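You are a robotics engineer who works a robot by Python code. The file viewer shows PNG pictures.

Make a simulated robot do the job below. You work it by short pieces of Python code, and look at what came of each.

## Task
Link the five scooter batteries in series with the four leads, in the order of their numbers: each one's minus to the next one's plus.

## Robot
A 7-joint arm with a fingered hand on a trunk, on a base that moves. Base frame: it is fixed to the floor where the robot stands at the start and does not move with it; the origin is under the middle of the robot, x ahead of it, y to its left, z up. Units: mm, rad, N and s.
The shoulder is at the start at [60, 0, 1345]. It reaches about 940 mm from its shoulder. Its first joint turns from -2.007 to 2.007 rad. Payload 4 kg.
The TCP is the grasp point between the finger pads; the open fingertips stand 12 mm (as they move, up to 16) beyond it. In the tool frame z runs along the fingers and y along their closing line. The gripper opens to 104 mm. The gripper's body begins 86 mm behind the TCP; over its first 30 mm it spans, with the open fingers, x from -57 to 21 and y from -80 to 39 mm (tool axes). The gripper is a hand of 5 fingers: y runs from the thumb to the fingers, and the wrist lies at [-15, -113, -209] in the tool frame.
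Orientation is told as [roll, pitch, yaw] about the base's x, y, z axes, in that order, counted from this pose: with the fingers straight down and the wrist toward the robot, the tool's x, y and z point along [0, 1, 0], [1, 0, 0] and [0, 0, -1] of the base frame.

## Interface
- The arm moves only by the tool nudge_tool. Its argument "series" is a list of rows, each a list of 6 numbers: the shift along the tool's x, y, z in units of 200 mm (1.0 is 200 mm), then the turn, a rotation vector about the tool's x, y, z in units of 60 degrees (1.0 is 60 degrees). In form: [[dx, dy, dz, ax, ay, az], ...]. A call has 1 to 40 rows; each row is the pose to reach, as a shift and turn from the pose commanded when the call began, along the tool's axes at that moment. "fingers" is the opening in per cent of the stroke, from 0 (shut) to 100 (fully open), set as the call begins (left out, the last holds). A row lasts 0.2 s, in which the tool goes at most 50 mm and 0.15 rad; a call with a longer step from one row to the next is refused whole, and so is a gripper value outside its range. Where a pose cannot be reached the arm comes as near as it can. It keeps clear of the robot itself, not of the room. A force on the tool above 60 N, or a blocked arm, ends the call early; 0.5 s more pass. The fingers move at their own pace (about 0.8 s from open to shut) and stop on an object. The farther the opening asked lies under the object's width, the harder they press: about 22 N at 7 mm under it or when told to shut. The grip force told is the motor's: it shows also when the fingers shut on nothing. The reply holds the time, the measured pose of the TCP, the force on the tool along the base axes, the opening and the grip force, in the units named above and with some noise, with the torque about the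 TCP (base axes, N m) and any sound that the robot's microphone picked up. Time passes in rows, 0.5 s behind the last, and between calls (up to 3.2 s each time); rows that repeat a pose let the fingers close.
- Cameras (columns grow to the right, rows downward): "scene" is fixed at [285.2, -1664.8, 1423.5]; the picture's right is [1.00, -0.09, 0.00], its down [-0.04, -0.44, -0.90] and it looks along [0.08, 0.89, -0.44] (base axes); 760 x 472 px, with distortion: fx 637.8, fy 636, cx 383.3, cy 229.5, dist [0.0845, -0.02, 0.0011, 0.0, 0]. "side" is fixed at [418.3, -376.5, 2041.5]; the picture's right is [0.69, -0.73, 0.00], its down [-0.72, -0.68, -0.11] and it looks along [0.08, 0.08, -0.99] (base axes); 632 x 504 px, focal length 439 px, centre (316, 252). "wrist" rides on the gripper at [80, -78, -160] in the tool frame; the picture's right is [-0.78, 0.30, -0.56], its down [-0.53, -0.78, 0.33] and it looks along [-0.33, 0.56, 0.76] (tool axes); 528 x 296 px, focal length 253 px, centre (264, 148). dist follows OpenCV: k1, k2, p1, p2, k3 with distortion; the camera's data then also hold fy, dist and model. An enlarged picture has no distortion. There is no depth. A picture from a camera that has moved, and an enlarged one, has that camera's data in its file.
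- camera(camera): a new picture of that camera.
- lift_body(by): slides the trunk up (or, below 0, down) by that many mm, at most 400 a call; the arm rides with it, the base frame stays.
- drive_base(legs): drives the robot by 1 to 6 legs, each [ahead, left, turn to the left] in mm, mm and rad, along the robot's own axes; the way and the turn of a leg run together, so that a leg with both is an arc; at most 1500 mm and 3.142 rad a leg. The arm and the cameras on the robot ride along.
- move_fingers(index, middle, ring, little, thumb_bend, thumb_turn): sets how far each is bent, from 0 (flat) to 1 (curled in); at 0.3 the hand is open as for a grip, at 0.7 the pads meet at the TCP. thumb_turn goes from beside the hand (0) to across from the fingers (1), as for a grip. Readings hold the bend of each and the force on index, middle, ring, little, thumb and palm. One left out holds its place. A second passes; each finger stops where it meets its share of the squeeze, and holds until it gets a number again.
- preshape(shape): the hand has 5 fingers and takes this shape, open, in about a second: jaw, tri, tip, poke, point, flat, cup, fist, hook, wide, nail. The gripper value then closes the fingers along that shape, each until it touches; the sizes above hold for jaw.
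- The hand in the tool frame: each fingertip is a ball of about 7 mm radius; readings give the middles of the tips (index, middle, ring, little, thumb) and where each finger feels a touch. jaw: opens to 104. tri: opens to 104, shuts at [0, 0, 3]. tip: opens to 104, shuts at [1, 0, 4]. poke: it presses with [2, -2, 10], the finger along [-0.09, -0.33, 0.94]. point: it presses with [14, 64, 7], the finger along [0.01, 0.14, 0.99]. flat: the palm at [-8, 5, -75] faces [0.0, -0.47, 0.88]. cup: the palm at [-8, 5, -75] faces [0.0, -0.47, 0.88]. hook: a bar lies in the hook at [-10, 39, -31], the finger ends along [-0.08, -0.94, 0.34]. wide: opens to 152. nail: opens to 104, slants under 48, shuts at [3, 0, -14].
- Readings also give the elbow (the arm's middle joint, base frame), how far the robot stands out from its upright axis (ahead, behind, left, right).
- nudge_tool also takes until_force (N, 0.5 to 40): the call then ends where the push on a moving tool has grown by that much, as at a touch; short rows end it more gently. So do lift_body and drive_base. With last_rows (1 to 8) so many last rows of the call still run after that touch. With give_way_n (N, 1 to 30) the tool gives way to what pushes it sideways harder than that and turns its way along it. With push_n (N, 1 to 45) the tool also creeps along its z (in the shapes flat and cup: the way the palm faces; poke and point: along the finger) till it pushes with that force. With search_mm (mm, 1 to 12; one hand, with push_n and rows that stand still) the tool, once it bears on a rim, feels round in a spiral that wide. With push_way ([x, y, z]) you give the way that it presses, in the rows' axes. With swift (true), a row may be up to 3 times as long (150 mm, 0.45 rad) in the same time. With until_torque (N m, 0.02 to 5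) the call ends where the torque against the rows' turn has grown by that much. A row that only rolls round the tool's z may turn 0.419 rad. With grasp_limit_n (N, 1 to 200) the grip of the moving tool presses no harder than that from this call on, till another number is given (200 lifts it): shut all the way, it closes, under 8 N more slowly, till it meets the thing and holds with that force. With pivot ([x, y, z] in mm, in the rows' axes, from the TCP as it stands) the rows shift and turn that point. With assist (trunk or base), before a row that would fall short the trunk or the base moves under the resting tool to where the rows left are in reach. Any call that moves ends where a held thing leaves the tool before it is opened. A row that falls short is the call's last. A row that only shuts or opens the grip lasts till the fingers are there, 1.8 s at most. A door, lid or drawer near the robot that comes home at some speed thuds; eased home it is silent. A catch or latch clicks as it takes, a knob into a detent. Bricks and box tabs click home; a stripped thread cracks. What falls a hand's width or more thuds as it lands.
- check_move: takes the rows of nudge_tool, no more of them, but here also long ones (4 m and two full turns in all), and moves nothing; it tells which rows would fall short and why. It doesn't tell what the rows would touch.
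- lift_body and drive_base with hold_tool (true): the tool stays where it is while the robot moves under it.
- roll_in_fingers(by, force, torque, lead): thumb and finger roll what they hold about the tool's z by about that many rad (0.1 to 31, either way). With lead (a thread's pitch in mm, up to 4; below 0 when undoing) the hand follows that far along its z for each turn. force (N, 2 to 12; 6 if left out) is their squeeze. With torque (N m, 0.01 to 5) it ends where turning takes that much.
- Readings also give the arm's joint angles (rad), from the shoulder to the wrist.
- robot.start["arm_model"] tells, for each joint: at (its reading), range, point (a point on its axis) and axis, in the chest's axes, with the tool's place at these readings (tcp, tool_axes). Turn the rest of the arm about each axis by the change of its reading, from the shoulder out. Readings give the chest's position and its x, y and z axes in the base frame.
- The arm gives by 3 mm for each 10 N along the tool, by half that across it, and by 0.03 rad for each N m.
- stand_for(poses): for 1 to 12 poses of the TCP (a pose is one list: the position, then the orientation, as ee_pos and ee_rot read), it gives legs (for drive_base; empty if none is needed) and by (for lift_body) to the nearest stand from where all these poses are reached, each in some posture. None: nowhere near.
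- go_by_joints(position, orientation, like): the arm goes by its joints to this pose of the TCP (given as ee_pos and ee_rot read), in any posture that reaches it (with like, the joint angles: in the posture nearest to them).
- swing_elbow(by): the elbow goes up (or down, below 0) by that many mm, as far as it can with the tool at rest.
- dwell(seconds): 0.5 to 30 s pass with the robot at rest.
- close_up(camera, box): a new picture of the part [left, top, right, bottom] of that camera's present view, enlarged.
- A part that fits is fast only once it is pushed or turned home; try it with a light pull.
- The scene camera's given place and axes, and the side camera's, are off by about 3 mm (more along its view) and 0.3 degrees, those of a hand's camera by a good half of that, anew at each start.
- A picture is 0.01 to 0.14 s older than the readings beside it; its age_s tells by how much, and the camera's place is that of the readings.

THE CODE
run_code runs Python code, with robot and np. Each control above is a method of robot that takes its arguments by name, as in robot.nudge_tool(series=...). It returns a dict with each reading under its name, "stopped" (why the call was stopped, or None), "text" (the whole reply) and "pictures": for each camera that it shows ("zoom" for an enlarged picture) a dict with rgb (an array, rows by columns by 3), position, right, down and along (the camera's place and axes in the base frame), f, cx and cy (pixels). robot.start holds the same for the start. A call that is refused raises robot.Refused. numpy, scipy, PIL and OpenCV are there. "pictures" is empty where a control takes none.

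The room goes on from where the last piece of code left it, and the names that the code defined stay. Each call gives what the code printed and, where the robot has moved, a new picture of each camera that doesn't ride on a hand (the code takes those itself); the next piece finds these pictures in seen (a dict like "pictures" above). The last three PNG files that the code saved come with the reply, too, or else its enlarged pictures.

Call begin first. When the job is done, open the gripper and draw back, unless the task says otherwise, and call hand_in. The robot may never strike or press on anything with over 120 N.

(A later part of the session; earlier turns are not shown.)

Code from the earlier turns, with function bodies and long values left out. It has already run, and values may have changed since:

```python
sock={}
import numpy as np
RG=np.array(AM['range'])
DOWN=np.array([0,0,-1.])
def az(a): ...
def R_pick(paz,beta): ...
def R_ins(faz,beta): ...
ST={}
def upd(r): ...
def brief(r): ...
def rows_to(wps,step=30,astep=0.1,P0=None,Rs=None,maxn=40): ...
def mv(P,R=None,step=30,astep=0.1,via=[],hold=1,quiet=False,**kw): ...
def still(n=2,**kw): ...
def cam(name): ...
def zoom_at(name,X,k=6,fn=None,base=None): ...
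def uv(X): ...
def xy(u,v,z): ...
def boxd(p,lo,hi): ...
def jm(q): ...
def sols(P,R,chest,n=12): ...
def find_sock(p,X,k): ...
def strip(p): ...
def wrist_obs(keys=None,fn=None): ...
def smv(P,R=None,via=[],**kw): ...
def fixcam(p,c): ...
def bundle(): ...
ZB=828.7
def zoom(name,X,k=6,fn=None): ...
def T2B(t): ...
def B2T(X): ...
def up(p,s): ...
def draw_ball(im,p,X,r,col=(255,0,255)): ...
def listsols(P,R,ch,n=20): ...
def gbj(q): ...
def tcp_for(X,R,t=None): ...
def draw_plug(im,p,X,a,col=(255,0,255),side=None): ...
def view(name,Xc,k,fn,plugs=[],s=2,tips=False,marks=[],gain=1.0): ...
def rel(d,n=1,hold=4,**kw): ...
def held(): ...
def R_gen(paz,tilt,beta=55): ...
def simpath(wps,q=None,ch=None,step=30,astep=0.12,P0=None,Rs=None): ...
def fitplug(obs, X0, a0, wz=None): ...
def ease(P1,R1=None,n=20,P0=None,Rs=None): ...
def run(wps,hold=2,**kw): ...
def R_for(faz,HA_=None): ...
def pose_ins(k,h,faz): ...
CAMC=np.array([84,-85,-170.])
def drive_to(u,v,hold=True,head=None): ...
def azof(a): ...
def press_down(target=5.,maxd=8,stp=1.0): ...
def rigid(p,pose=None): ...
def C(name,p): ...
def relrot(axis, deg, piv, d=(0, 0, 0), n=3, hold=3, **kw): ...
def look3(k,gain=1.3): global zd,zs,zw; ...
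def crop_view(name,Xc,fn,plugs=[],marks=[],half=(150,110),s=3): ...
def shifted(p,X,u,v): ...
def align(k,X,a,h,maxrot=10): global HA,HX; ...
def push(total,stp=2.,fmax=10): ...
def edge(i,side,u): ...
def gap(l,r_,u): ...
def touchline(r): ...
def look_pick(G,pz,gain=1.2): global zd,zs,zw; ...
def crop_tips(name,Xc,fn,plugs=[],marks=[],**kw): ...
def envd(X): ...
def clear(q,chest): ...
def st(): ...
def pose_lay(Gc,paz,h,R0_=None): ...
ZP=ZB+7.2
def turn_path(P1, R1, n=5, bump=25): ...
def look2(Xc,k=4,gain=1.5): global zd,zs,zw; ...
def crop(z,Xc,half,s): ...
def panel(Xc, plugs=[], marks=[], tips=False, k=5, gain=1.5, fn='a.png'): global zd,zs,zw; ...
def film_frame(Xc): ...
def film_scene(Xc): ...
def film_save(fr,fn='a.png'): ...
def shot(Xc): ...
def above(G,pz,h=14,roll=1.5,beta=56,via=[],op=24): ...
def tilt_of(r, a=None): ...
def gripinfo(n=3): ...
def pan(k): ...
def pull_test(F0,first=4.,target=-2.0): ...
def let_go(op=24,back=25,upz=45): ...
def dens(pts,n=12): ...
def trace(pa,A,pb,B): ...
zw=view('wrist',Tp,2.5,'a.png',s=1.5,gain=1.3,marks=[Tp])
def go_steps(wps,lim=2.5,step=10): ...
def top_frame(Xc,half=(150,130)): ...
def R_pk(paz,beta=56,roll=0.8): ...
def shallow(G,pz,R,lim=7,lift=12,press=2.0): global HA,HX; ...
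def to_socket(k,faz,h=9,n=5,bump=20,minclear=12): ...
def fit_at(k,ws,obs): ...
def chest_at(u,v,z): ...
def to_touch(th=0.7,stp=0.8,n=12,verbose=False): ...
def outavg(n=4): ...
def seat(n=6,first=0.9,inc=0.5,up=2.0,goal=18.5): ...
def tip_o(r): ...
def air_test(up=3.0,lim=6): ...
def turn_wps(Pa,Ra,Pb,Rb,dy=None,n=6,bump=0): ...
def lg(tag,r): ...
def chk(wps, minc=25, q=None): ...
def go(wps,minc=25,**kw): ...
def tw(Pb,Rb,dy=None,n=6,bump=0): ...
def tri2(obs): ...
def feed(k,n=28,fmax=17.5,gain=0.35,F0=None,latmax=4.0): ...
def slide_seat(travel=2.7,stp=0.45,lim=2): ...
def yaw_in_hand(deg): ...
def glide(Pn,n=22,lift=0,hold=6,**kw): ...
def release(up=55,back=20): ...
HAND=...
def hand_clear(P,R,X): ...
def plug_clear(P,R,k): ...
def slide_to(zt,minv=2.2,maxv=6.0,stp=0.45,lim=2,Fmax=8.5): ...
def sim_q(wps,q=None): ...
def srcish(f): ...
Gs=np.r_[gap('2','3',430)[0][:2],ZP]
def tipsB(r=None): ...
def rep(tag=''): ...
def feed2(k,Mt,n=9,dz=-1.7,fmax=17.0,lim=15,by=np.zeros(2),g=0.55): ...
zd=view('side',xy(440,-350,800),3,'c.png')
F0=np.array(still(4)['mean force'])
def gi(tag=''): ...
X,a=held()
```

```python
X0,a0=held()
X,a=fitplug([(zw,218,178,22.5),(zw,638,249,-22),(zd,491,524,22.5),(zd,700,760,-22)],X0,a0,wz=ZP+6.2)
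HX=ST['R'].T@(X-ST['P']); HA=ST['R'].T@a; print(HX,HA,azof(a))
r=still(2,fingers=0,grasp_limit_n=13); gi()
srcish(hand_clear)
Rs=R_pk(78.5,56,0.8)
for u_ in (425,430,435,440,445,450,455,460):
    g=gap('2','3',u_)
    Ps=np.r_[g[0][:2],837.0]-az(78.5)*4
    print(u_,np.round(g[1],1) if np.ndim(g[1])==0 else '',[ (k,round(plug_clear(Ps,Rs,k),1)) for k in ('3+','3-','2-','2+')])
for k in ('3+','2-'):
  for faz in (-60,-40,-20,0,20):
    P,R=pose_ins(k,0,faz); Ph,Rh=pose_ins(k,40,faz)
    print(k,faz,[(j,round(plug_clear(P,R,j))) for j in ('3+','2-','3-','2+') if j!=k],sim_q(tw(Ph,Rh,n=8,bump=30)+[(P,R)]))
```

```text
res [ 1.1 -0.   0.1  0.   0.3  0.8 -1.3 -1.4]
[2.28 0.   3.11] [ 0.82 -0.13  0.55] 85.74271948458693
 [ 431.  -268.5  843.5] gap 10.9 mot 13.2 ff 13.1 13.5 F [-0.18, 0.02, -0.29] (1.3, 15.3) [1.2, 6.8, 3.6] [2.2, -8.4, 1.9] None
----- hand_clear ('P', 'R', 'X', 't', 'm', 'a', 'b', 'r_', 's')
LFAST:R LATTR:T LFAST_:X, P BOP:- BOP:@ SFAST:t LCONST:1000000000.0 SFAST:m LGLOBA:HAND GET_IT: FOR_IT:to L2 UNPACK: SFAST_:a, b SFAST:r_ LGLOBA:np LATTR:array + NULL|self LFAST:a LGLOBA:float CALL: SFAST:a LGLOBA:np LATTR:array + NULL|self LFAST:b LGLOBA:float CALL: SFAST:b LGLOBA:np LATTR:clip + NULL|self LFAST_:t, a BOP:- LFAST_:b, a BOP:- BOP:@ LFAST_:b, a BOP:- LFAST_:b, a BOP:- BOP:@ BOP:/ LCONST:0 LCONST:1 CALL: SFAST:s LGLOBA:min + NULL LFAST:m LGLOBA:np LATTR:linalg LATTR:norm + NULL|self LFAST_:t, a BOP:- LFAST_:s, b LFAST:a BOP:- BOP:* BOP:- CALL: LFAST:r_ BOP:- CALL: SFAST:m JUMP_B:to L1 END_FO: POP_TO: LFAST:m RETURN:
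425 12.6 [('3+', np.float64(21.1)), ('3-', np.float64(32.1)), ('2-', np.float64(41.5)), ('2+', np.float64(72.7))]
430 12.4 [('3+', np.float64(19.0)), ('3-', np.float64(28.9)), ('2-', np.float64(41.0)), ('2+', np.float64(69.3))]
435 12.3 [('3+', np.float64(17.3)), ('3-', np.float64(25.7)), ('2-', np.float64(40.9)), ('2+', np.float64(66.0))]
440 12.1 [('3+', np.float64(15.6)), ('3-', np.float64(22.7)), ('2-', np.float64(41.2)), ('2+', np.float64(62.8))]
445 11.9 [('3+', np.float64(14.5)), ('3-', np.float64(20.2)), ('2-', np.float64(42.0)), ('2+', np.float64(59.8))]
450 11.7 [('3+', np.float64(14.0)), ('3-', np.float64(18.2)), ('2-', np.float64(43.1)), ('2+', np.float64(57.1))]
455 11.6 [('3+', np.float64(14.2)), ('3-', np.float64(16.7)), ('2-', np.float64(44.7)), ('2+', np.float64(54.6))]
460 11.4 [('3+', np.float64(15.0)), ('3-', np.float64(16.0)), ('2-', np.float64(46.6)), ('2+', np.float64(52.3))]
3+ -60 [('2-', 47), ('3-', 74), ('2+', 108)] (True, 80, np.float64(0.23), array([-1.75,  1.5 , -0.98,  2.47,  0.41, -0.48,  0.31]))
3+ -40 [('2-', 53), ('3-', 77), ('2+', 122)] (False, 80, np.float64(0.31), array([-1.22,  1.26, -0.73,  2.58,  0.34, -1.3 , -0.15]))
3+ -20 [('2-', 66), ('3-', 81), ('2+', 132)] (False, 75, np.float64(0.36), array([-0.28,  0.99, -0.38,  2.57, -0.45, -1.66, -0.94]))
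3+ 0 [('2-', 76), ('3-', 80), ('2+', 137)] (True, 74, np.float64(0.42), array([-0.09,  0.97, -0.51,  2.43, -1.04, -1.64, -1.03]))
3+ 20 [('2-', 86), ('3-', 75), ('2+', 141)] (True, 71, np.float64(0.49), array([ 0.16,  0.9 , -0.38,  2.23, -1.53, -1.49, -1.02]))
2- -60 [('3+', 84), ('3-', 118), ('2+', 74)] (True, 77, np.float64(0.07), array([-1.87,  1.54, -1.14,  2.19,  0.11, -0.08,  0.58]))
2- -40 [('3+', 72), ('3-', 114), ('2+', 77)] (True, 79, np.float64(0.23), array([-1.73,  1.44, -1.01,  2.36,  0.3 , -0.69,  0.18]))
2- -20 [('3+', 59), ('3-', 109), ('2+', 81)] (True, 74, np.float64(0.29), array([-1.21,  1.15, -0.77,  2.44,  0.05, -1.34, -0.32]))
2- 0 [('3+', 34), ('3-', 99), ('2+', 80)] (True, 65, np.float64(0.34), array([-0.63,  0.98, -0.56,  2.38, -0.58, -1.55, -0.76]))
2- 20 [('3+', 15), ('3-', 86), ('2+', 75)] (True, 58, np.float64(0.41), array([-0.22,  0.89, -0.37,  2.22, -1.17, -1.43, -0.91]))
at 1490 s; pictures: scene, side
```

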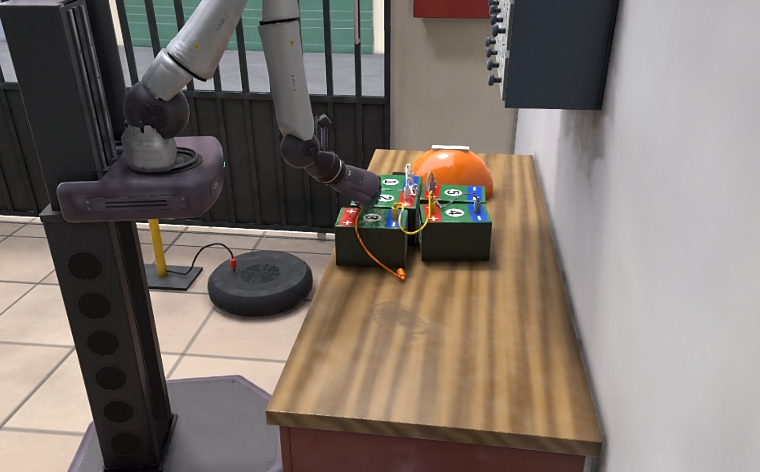

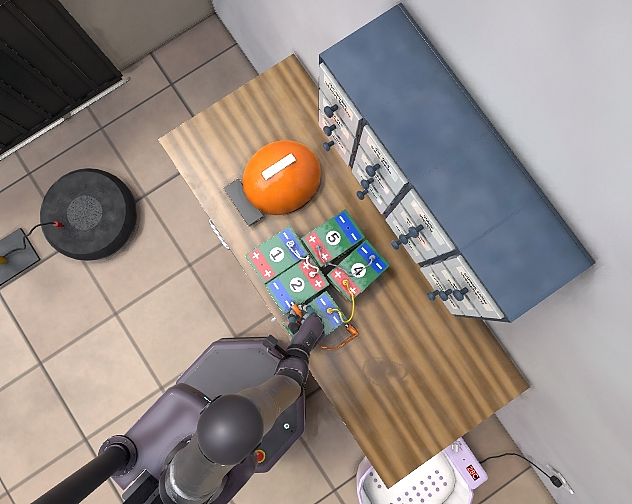

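```python
print(RG.T); print(HAND)
Xv=sock['3+']+[0,0,12.7+6.5]
panel(Xv+[0,0,15],[(Xv,DOWN)],tips=False,k=2)
view('scene',Xv+[0,0,20],6,'b.png',plugs=[(Xv,DOWN)],gain=1.6)
for faz in (-10,0,10,20,30):
    P,R=pose_ins('3+',-10,faz); Ph,Rh=pose_ins('3+',40,faz)
    s=sim_q(tw(Ph,Rh,n=8,bump=30)+[(P,R)]); print(faz,s,round(jm(s[3]),2))
```

```text
[[-1.95 -0.31 -2.57  0.03 -2.86 -2.01 -3.  ]
 [ 1.95  2.71  2.57  2.65  2.86  2.01  3.  ]]
[((0, -14, 3), (2, -36, -25), 10), ((2, -36, -25), (5, -50, -65), 13), ((5, -50, -65), (3, -58, -110), 20), ((0, 12, 4), (2, 30, -12), 9), ((2, 30, -12), (4, 42, -35), 10), ((4, 42, -35), (6, 28, -85), 12), ((0, 20, -90), (0, -50, -115), 24), ((0, -30, -125), (-15, -113, -209), 38), ((84, -85, -170), (30, -100, -190), 20)]
-10 (True, 70, np.float64(0.39), array([-0.28,  1.07, -0.53,  2.5 , -0.7 , -1.76, -0.93])) 0.15
0 (True, 66, np.float64(0.42), array([-0.08,  1.01, -0.49,  2.42, -1.02, -1.66, -1.05])) 0.23
10 (True, 63, np.float64(0.45), array([ 0.06,  0.96, -0.43,  2.32, -1.29, -1.56, -1.07])) 0.33
20 (True, 62, np.float64(0.49), array([ 0.16,  0.93, -0.37,  2.22, -1.52, -1.49, -1.05])) 0.43
30 (True, 63, np.float64(0.52), array([ 0.23,  0.93, -0.31,  2.11, -1.73, -1.46, -0.99])) 0.54
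at 1490 s; pictures: a.png, b.png
```

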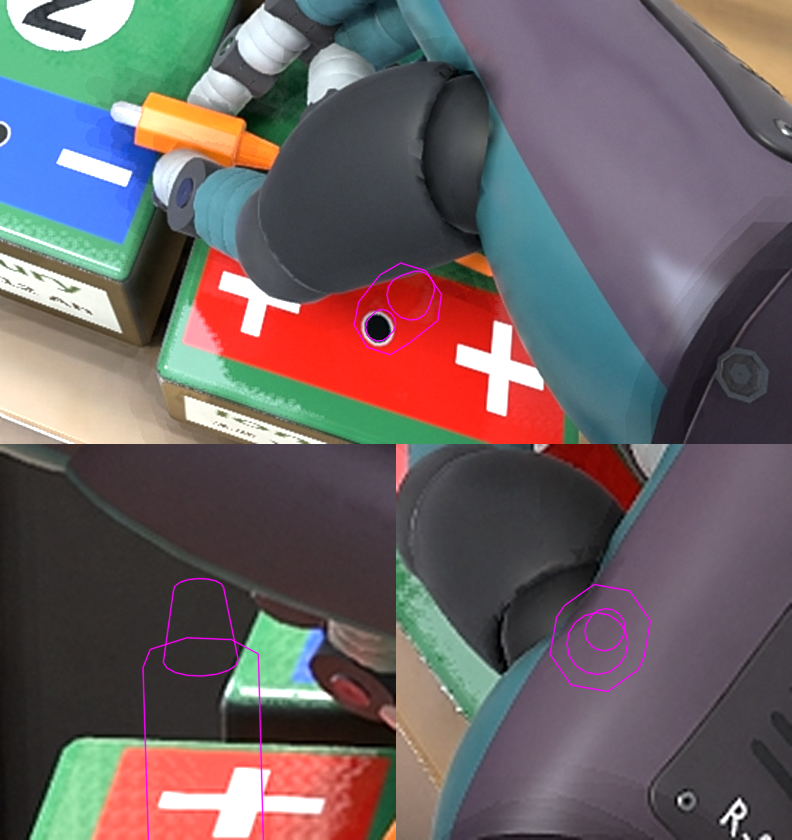

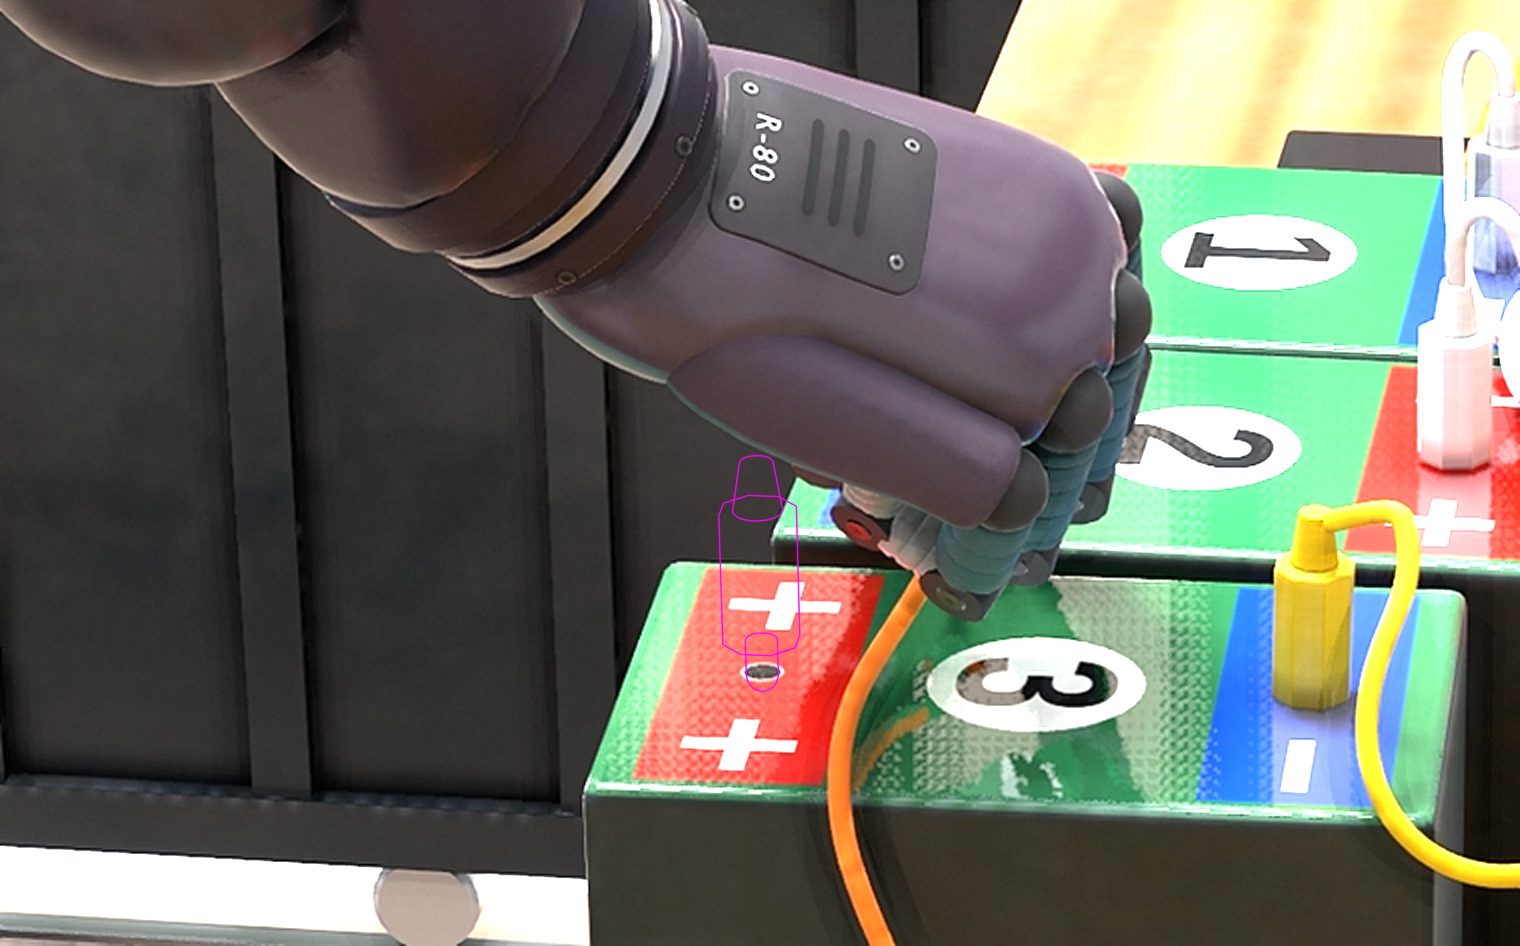

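```python
Xf=xy(522,-415,738)
panel(Xf,[(Xf,az(105))],k=2)
zd2=view('side',xy(490,-400,760),4.5,'b.png')
```

```text
at 1490 s; pictures: a.png, b.png
```

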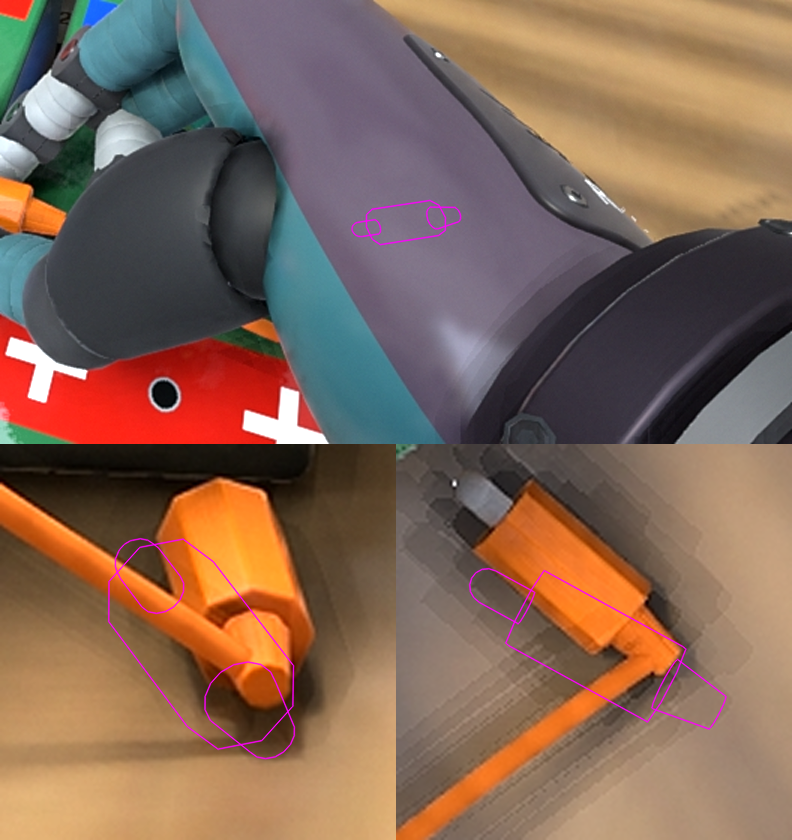

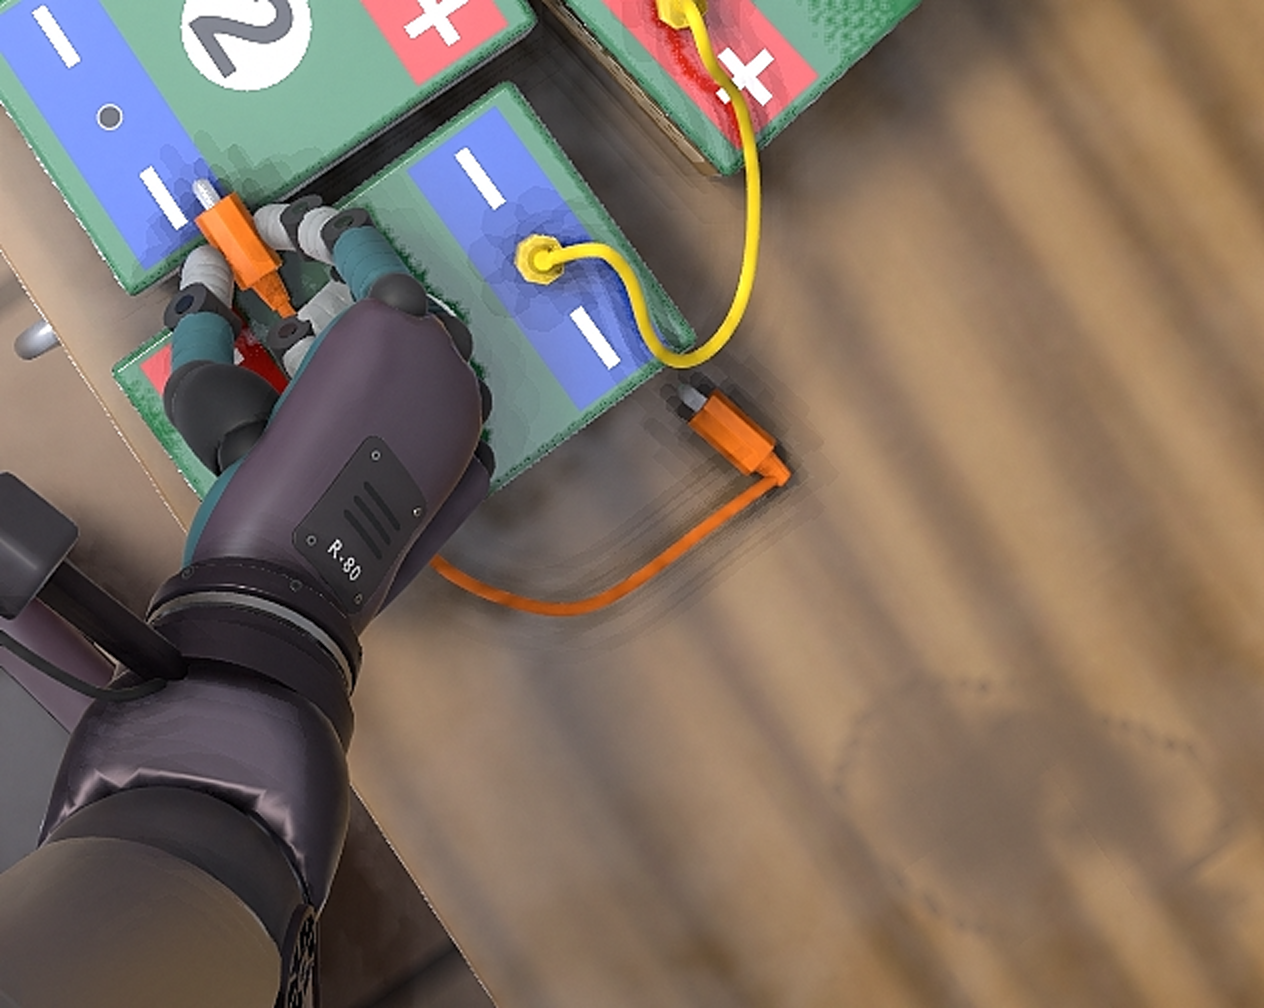

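```python
faz=15
P9,R9=pose_ins('3+',11,faz)
P1=xy(432,-300,868)
r=go([(xy(431,-285,862),ST['R'])])
w=tw(P9+xy(10,-5,4),R9,n=8,bump=6)+[(P9,R9)]
tipz=[round((p+R_@(HX+HA*23))[2]-ZB) for p,R_ in w]; print(tipz,[round(plug_clear(p,R_,'3-')) for p,R_ in w],[round((p+R_@CAMC)[2]) for p,R_ in w],[np.round(uv(p+R_@CAMC)[:2]) for p,R_ in w][-1])
print(sim_q(w))
r=go(w); gi()
view('side',xy(470,-380,780),3.5,'b.png')
pan('3+')
```

```text
chk True 83 [-0.05  0.62 -0.22  2.35 -0.77 -0.77  1.15]
go 859.4 Fz 0.16 ff 11.5 12.0 mot 13.1 gap 10.6 [2.1, 7.1, 2.9] [1.6, -8.2, 2.8] 
[28, 26, 24, 22, 20, 18, 16, 15, 11] [39, 50, 59, 63, 66, 70, 70, 69, 77] [1052, 1048, 1036, 1017, 991, 959, 923, 885, 881] [ 276. -486.]
(True, 81, np.float64(0.55), array([ 0.04,  0.88, -0.49,  2.3 , -1.42, -1.56, -1.01]))
chk True 81 [ 0.04  0.88 -0.49  2.3  -1.42 -1.56 -1.01]
go 869.2 Fz -0.43 ff 12.0 12.5 mot 13.2 gap 10.9 [2.0, 6.9, 3.8] [1.4, -7.0, 1.6] 
 [ 402.  -321.4  869.2] gap 10.9 mot 13.2 ff 12.0 12.5 F [-0.02, 0.04, -0.43] (1.3, 14.1) [2.0, 6.9, 3.8] [1.4, -7.0, 1.6] None
at 1497 s; pictures: scene, side, b.png, a.png
```

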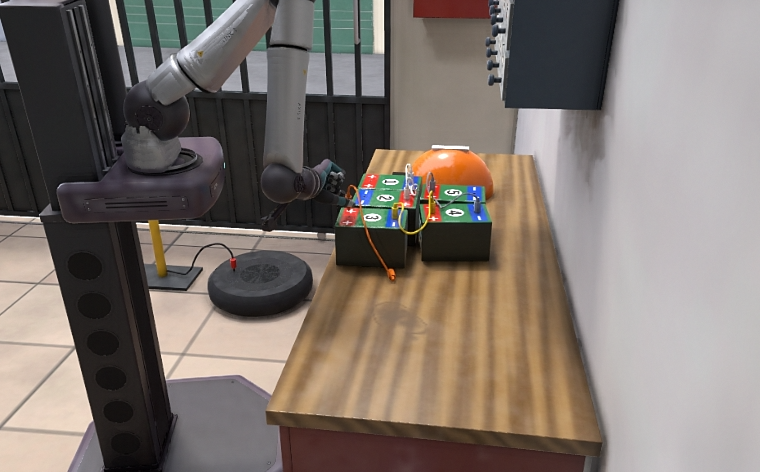

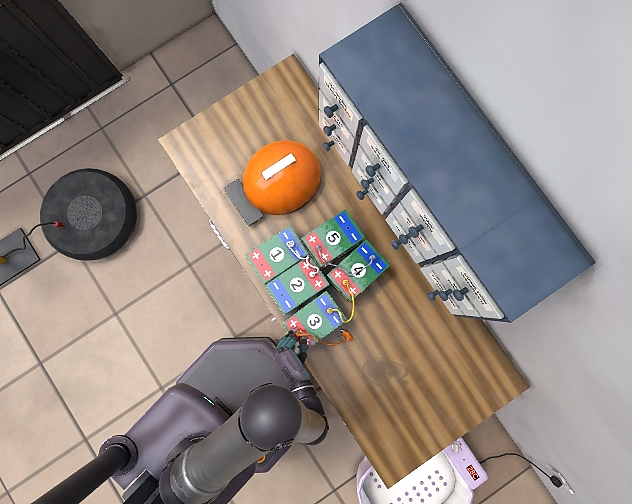

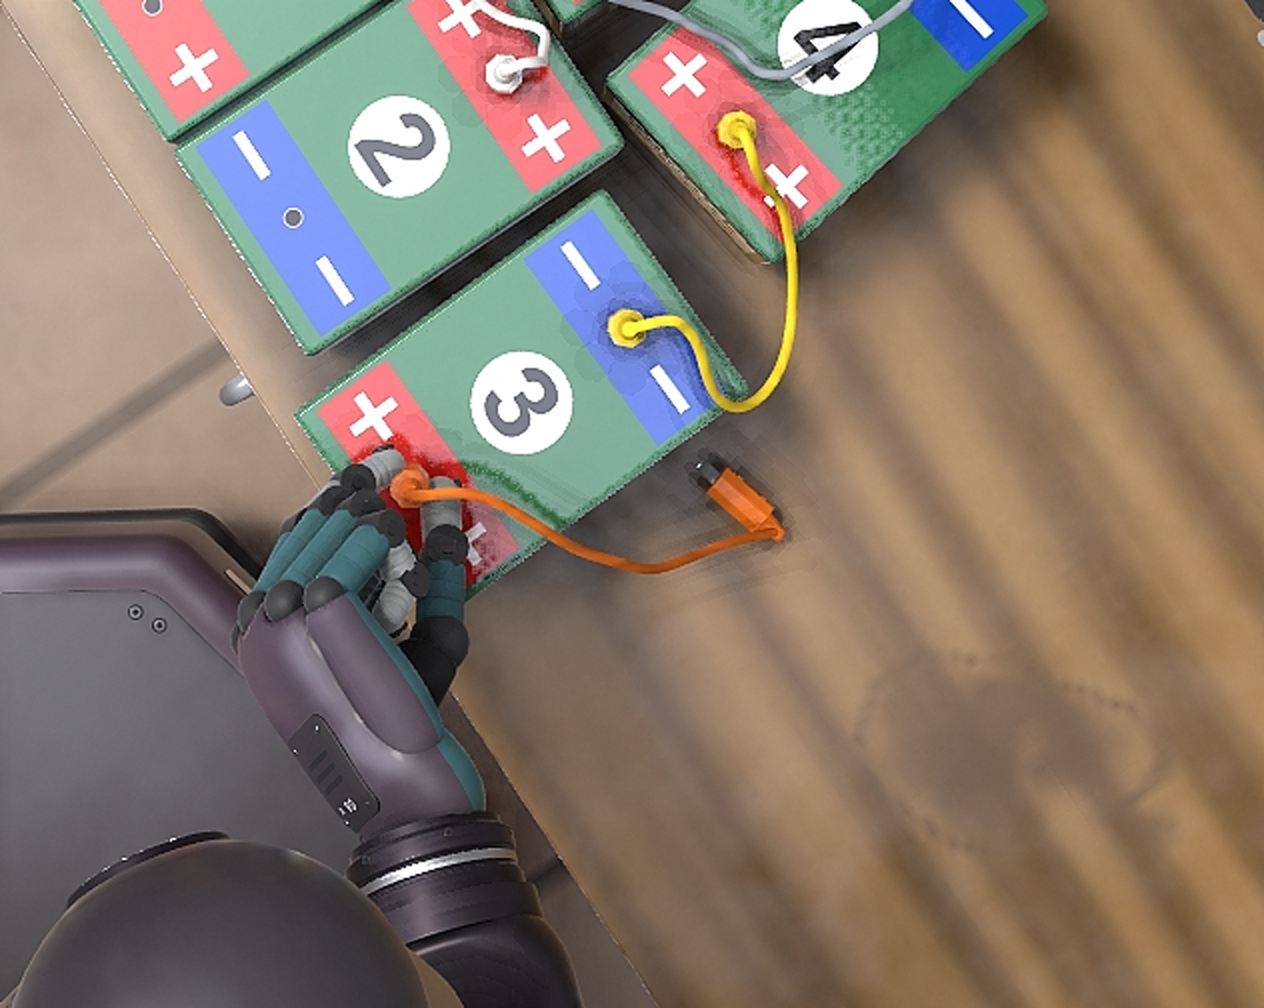

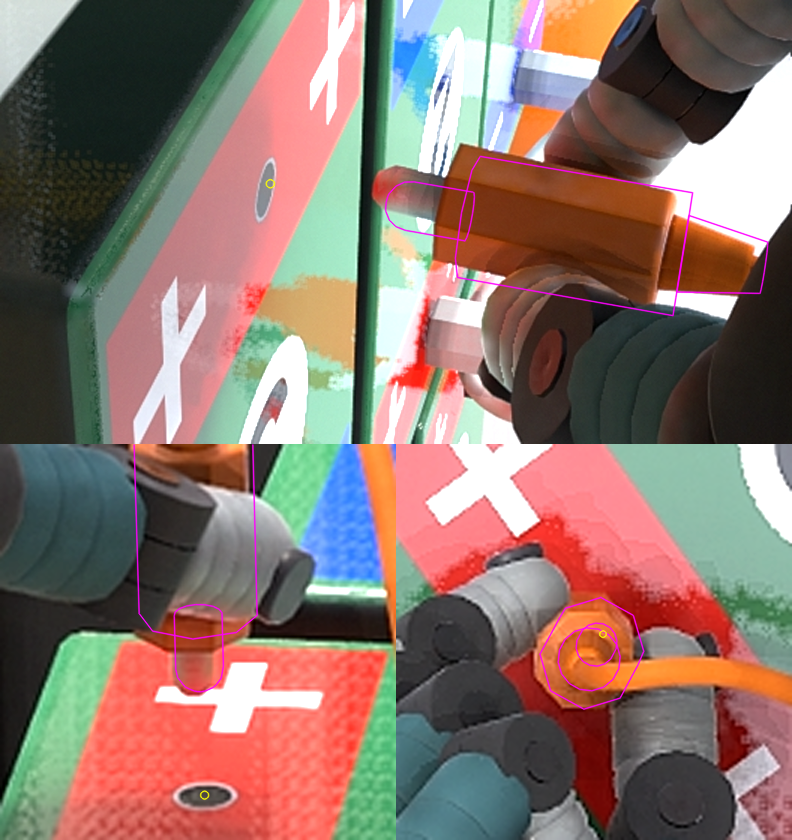

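```python
X,a=fit_at('3+',(265,190),[('w',397,190,20),('w',667,249,-12.7),('s',193,675,20),('d',583,657,-12.7)])
r=align('3+',X,a,3.0)
gi()
panel(sock['3+']+[0,0,20],[held()],marks=[sock['3+']],k=4.5)
```

```text
res [-0.1  0.2 -0.2  0.  -0.1 -0.3 -0.1 -0. ]
axis [-0.01  0.05 -1.  ] tip-sock [-1.    2.48 12.36]
pos [321.9, -401.3, 859.5] rot [-0.974, -0.08, 1.834] F [0.01, 0.06, -0.2] gap 10.9 ff 13.0 stop None
   | touch: [[2.0, 6.7, 3.1], -, -, -, [0.1, -6.5, 2.2]]
[12.0, 0.0, 0.1, 0.1, 12.4, 0.0]
 [ 401.3 -321.8  859.5] gap 10.9 mot 13.0 ff 12.0 12.4 F [0.01, 0.06, -0.2] (1.6, 13.4) [2.0, 6.7, 3.1] [0.1, -6.5, 2.2] None
at 1498 s; pictures: scene, side, a.png
```

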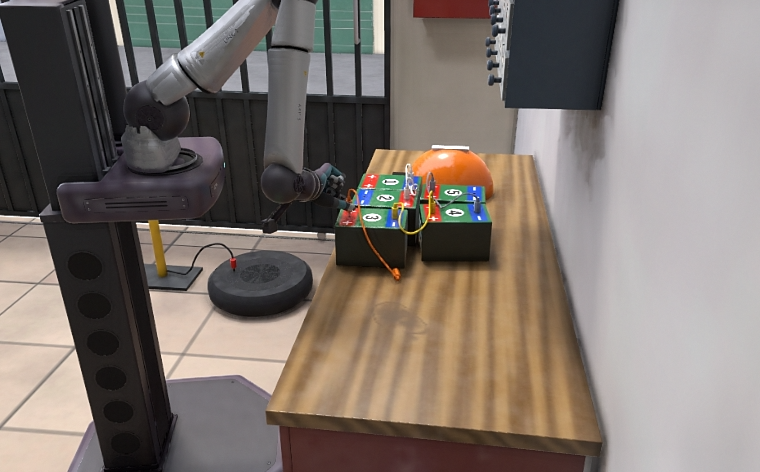

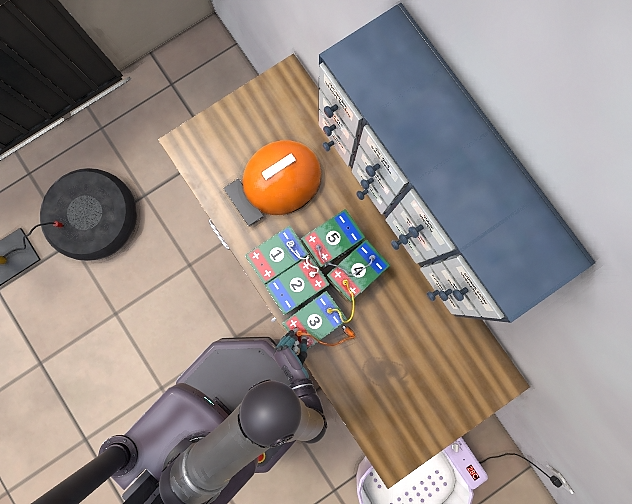

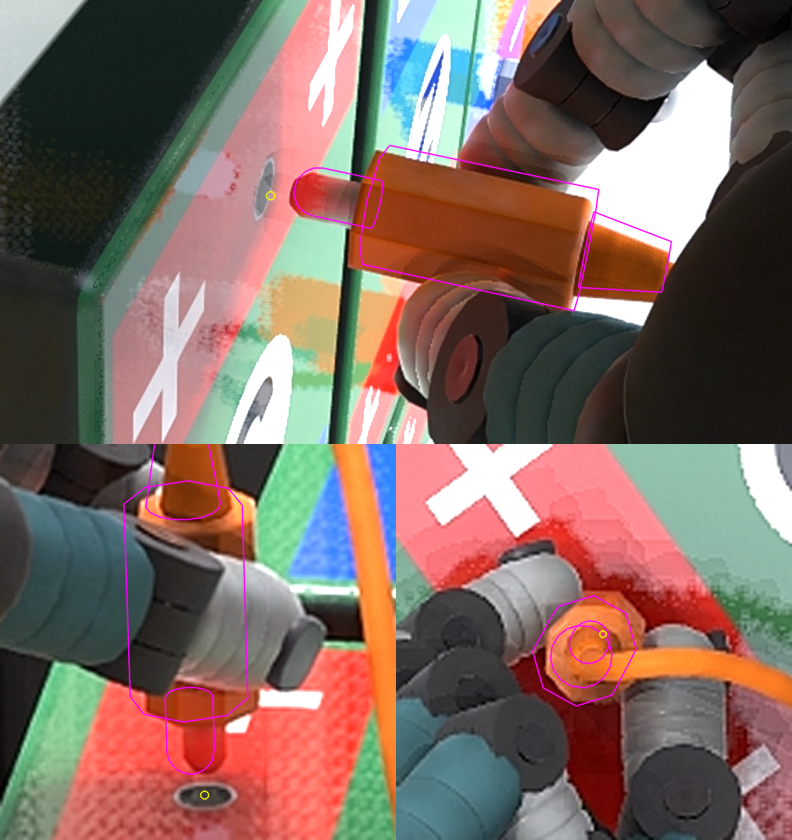

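```python
X,a=fit_at('3+',(264,189),[('w',313,194,20),('w',580,252,-12.7),('s',205,753,20),('s',197,505,-12.7),('d',593,651,-12.7)])
d=sock['3+']+[0,0,1.2]-(X+a*23); print(d)
r=rel(d)
F0=np.array(still(4)['mean force'])
RK='3+'
def rep(tag=''):
    r=ST['r']; a,b=tipsB(r); M=(a+b)/2; d=a-b
    print(tag,'P',np.round(ST['P'],1),'F',np.round(np.array(r.get('mean force',r['contact_force']))-F0,1),'ff',r['finger forces'][0],r['finger forces'][4],'mot',r['finger_force'],'M-s',np.round(M-sock[RK],1),'i-t',np.round(d,1),'line',round(np.degrees(np.arctan2(d[2],np.hypot(d[0],d[1]))),1))
rep()
panel(sock['3+']+[0,0,20],[],marks=[sock['3+']],k=4.5)
```

```text
res [-0.2  0.1 -0.2  0.3 -0.1 -0.4 -0.1  0.  -0.3 -0.1]
axis [ 0.    0.01 -1.  ] tip-sock [0.18 0.8  2.63]
[-0.18 -0.8  -1.43]
 P [ 322.1 -403.   857.1] F [0. 0. 0.] ff 12.0 12.4 mot 13.1 M-s [-0.  -2.5 26. ] i-t [-3.6 23.3  0.5] line 1.2
at 1500 s; pictures: scene, side, a.png
```

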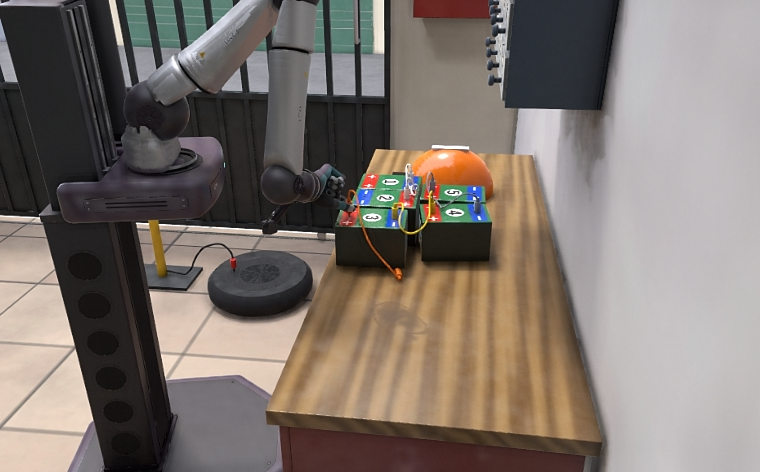

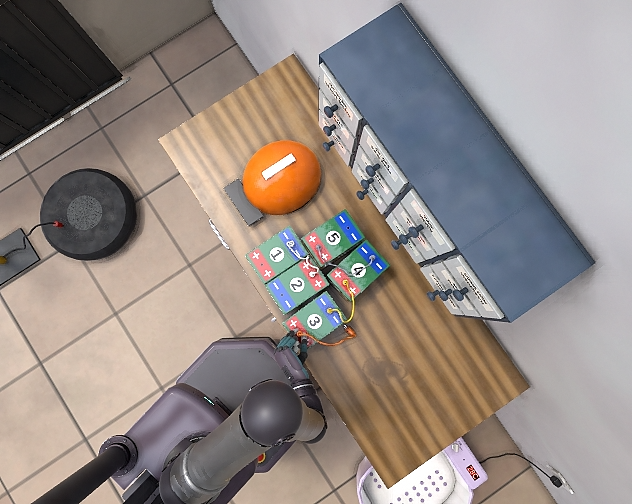

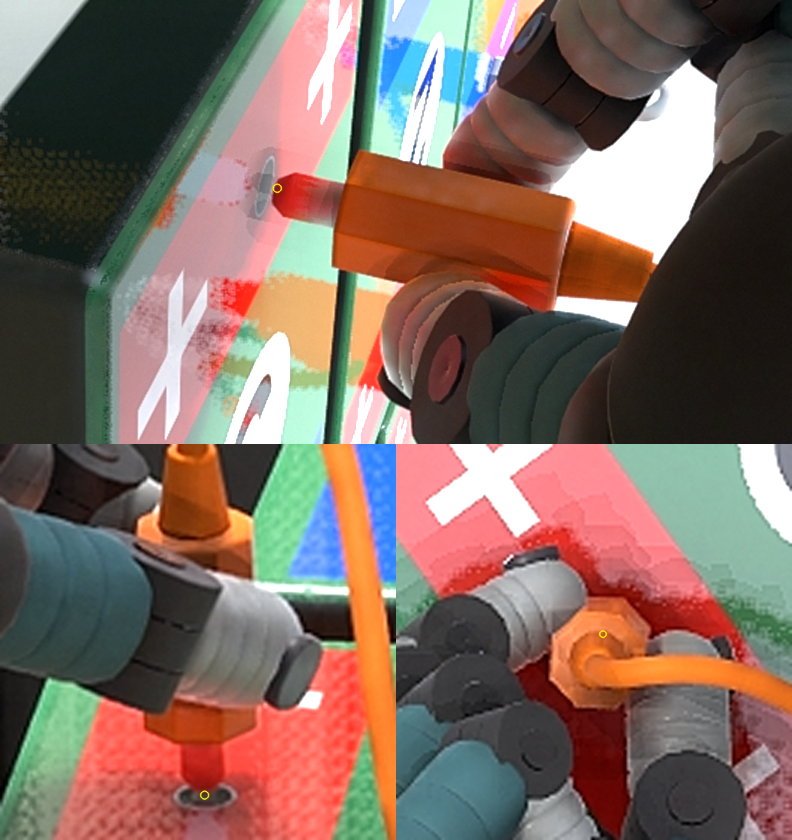

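```python
ok=feed2('3+',np.array([0.2,-2.4]),n=8,dz=-1.4,fmax=15,lim=17,g=0.35)
print(ok)
panel(sock['3+']+[0,0,20],[],marks=[sock['3+']],k=4.5)
```

```text
[ 0.1  0.  -1.4] P [ 322.1 -401.9  854.6] F [-0.3 -0.   0. ] ff 15.8 16.1 mot 17.1 M-s [ 0.5 -1.  23.9] i-t [-4.5 22.5 -0.3] line -0.7
[-0.1 -0.5 -1.4] P [ 322.5 -403.2  855.4] F [-0.2  0.2  0.1] ff 16.1 15.7 mot 16.6 M-s [ 0.9 -2.3 24.7] i-t [-4.5 22.5 -0.3] line -0.7
[-0.2 -0.  -1.4] P [ 321.9 -403.1  854. ] F [0.2 0.8 2.1] ff 16.1 15.4 mot 16.8 M-s [ 0.3 -2.2 23.3] i-t [-4.5 22.5 -0.2] line -0.5
[-0.  -0.1 -1.4] P [ 322.7 -403.4  852.3] F [0.2 1.2 3.6] ff 16.2 15.5 mot 16.8 M-s [ 1.1 -2.5 21.6] i-t [-4.5 22.5 -0.2] line -0.5
[-0.3  0.  -1.4] P [ 322.5 -403.7  852. ] F [-0.2  0.8  5. ] ff 16.5 15.2 mot 17.0 M-s [ 0.3 -2.8 21.3] i-t [-5.6 22.5 -0.3] line -0.8
[-0.   0.1 -1.4] P [ 323.4 -402.2  849.7] F [-0.2  1.4  7.3] ff 16.4 15.4 mot 16.6 M-s [ 1.2 -1.  19.2] i-t [-5.6 21.9 -0.8] line -1.9
[-0.4 -0.5 -1.4] P [ 322.9 -402.4  849.3] F [-0.5  1.6  8.3] ff 16.4 15.0 mot 17.0 M-s [ 0.7 -1.2 18.8] i-t [-5.6 21.9 -0.8] line -1.9
[-0.2 -0.4 -1.4] P [ 322.  -402.5  848.3] F [0.  2.3 9.5] ff 16.9 14.3 mot 16.8 M-s [-0.2 -1.3 17.8] i-t [-5.6 21.9 -0.7] line -1.8
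False
at 1506 s; pictures: scene, side, a.png
```

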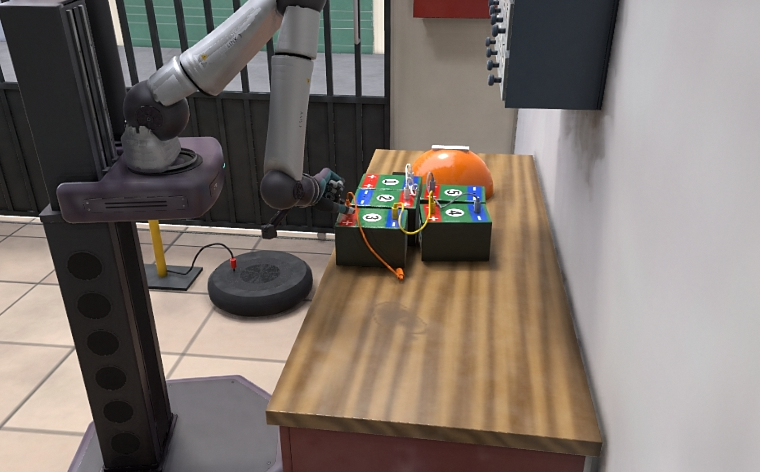

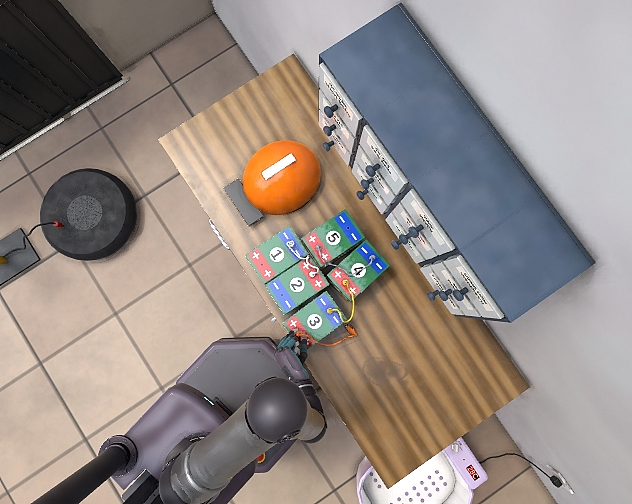

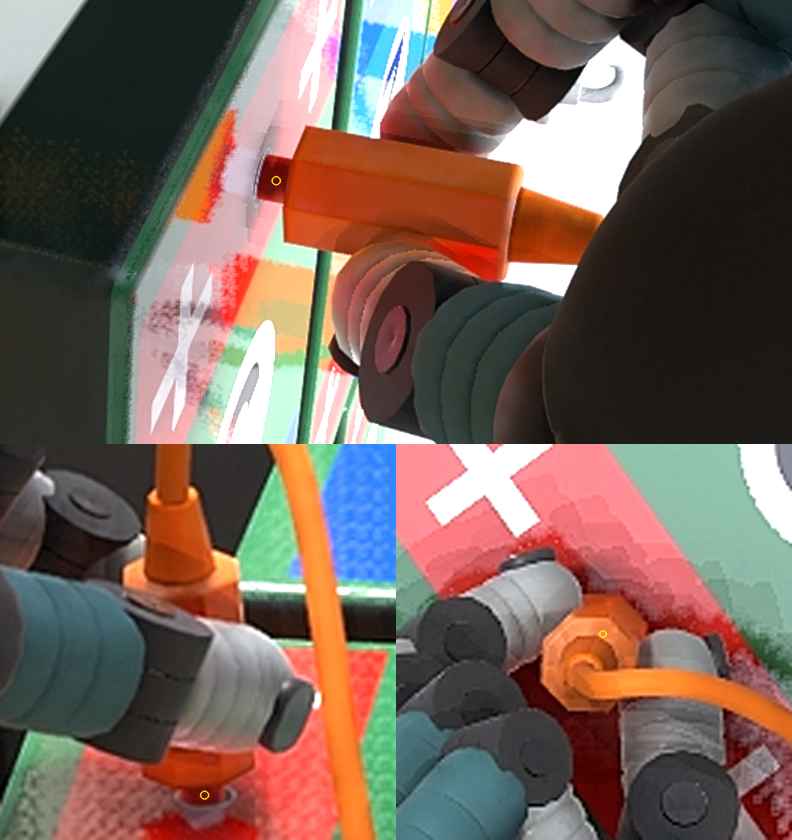

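```python
ok=feed2('3+',np.array([1.6,-1.8]),n=7,dz=-1.3,fmax=17,lim=18,g=0.4)
print(ok)
panel(sock['3+']+[0,0,20],[],marks=[sock['3+']],k=4.5)
```

```text
[ 0.7 -0.2 -1.3] P [ 322.5 -403.   847.3] F [-0.   2.6 12.1] ff 17.4 15.0 mot 18.1 M-s [ 0.3 -1.8 16.8] i-t [-5.6 21.9 -0.7] line -1.8
[ 0.5 -0.  -1.3] P [ 322.8 -403.2  846.7] F [-0.2  2.5 13.7] ff 18.0 15.8 mot 18.1 M-s [ 1.2 -1.9 16.9] i-t [-6.8 21.8 -2.1] line -5.3
[ 0.2  0.1 -1.3] P [ 322.1 -403.1  843.3] F [-0.1  1.7  9.9] ff 17.5 15.9 mot 17.6 M-s [ 0.6 -1.6 12.7] i-t [-7.  21.4 -0.6] line -1.4
['heard: snap']
True
at 1509 s; pictures: scene, side, a.png
```

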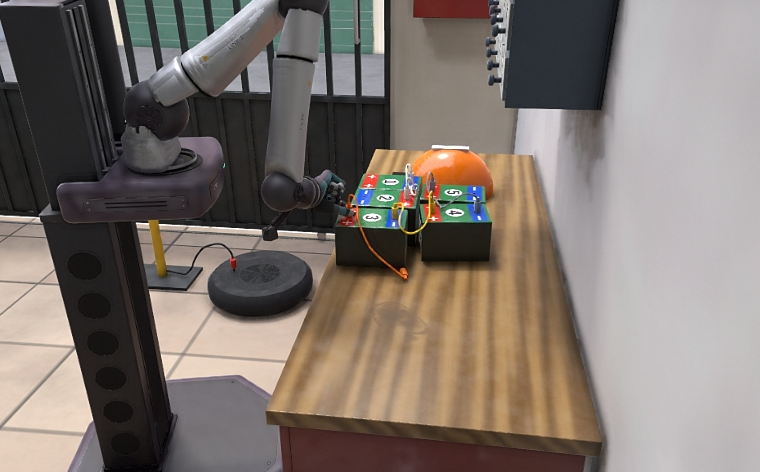

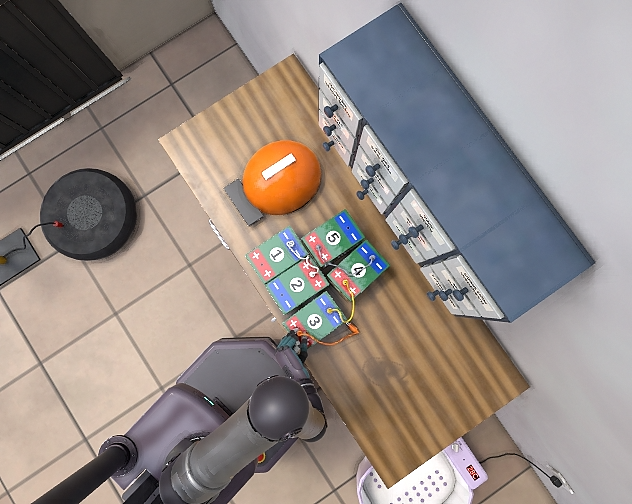

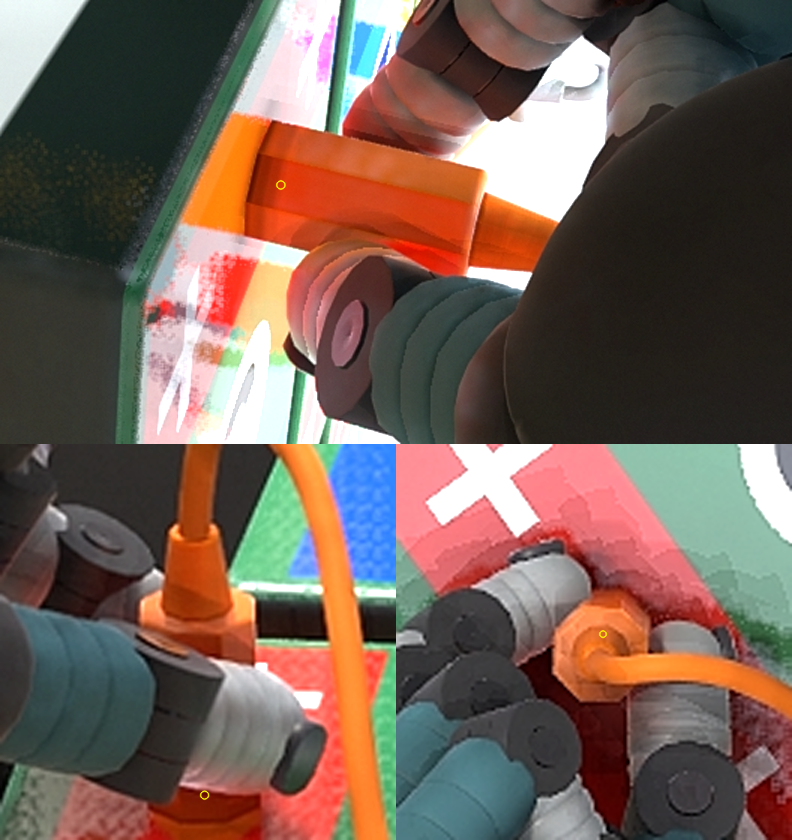

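```python
pull_test(F0); rep('pulled')
r=rel([0,0,-3.0],n=2); rep('relax')
r=still(4,fingers=22); rep('open')
fd=ST['R'][:,2].copy(); fd[2]=0; fd/=np.linalg.norm(fd); print(azof(fd))
r=rel(-fd*14+[0,0,5],n=3); rep('b1')
r=rel(-fd*16+[0,0,25],n=3); rep('b2')
r=go([(ST['P']+[0,0,70],ST['R'])]); print(ST['q'])
zd=view('side',xy(480,-370,780),4,'b.png')
zs=view('scene',xy(480,-370,800),4,'c.png')
```

```text
pull [0.26 2.51 1.35] []
pull [ 0.8   1.83 -1.1 ] []
pull [ 0.05  1.8  -4.11] []
pulled P [ 324.2 -403.2  844.2] F [-0.3  1.1 -3.4] ff 16.4 15.6 mot 18.0 M-s [ 1.8 -2.  12.7] i-t [-5.2 21.9  1.2] line 3.0
relax P [ 323.  -404.1  844.9] F [-0.3  1.9  5.3] ff 17.7 15.9 mot 18.0 M-s [ 0.9 -3.2 13.8] i-t [-5.8 22.6  0.4] line 1.1
open P [ 322.4 -403.7  845.4] F [0.1 0.7 0.3] ff 0.0 0.1 mot 0.0 M-s [ 0.8 -2.7 14.8] i-t [-9.4 36.7  3. ] line 4.5
18.23335430264562
b1 P [ 309.5 -409.1  849. ] F [-0.3 -0.1  0.1] ff 0.0 0.0 mot 0.1 M-s [-12.1  -8.1  18.4] i-t [-9.4 36.7  3. ] line 4.5
b2 P [ 294.3 -413.5  874.2] F [-0.2 -0.2  0.2] ff 0.0 0.1 mot 0.0 M-s [-27.3 -12.5  43.6] i-t [-9.4 36.7  3. ] line 4.5
chk True 124 [-0.01  0.54 -0.65  2.42 -1.62 -1.49 -0.85]
go 945.0 Fz 0.16 ff 0.0 0.0 mot 0.1 gap 24.0 None None 
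[-0.01  0.53 -0.64  2.43 -1.62 -1.48 -0.85]
at 1520 s; pictures: scene, side, b.png, c.png
```

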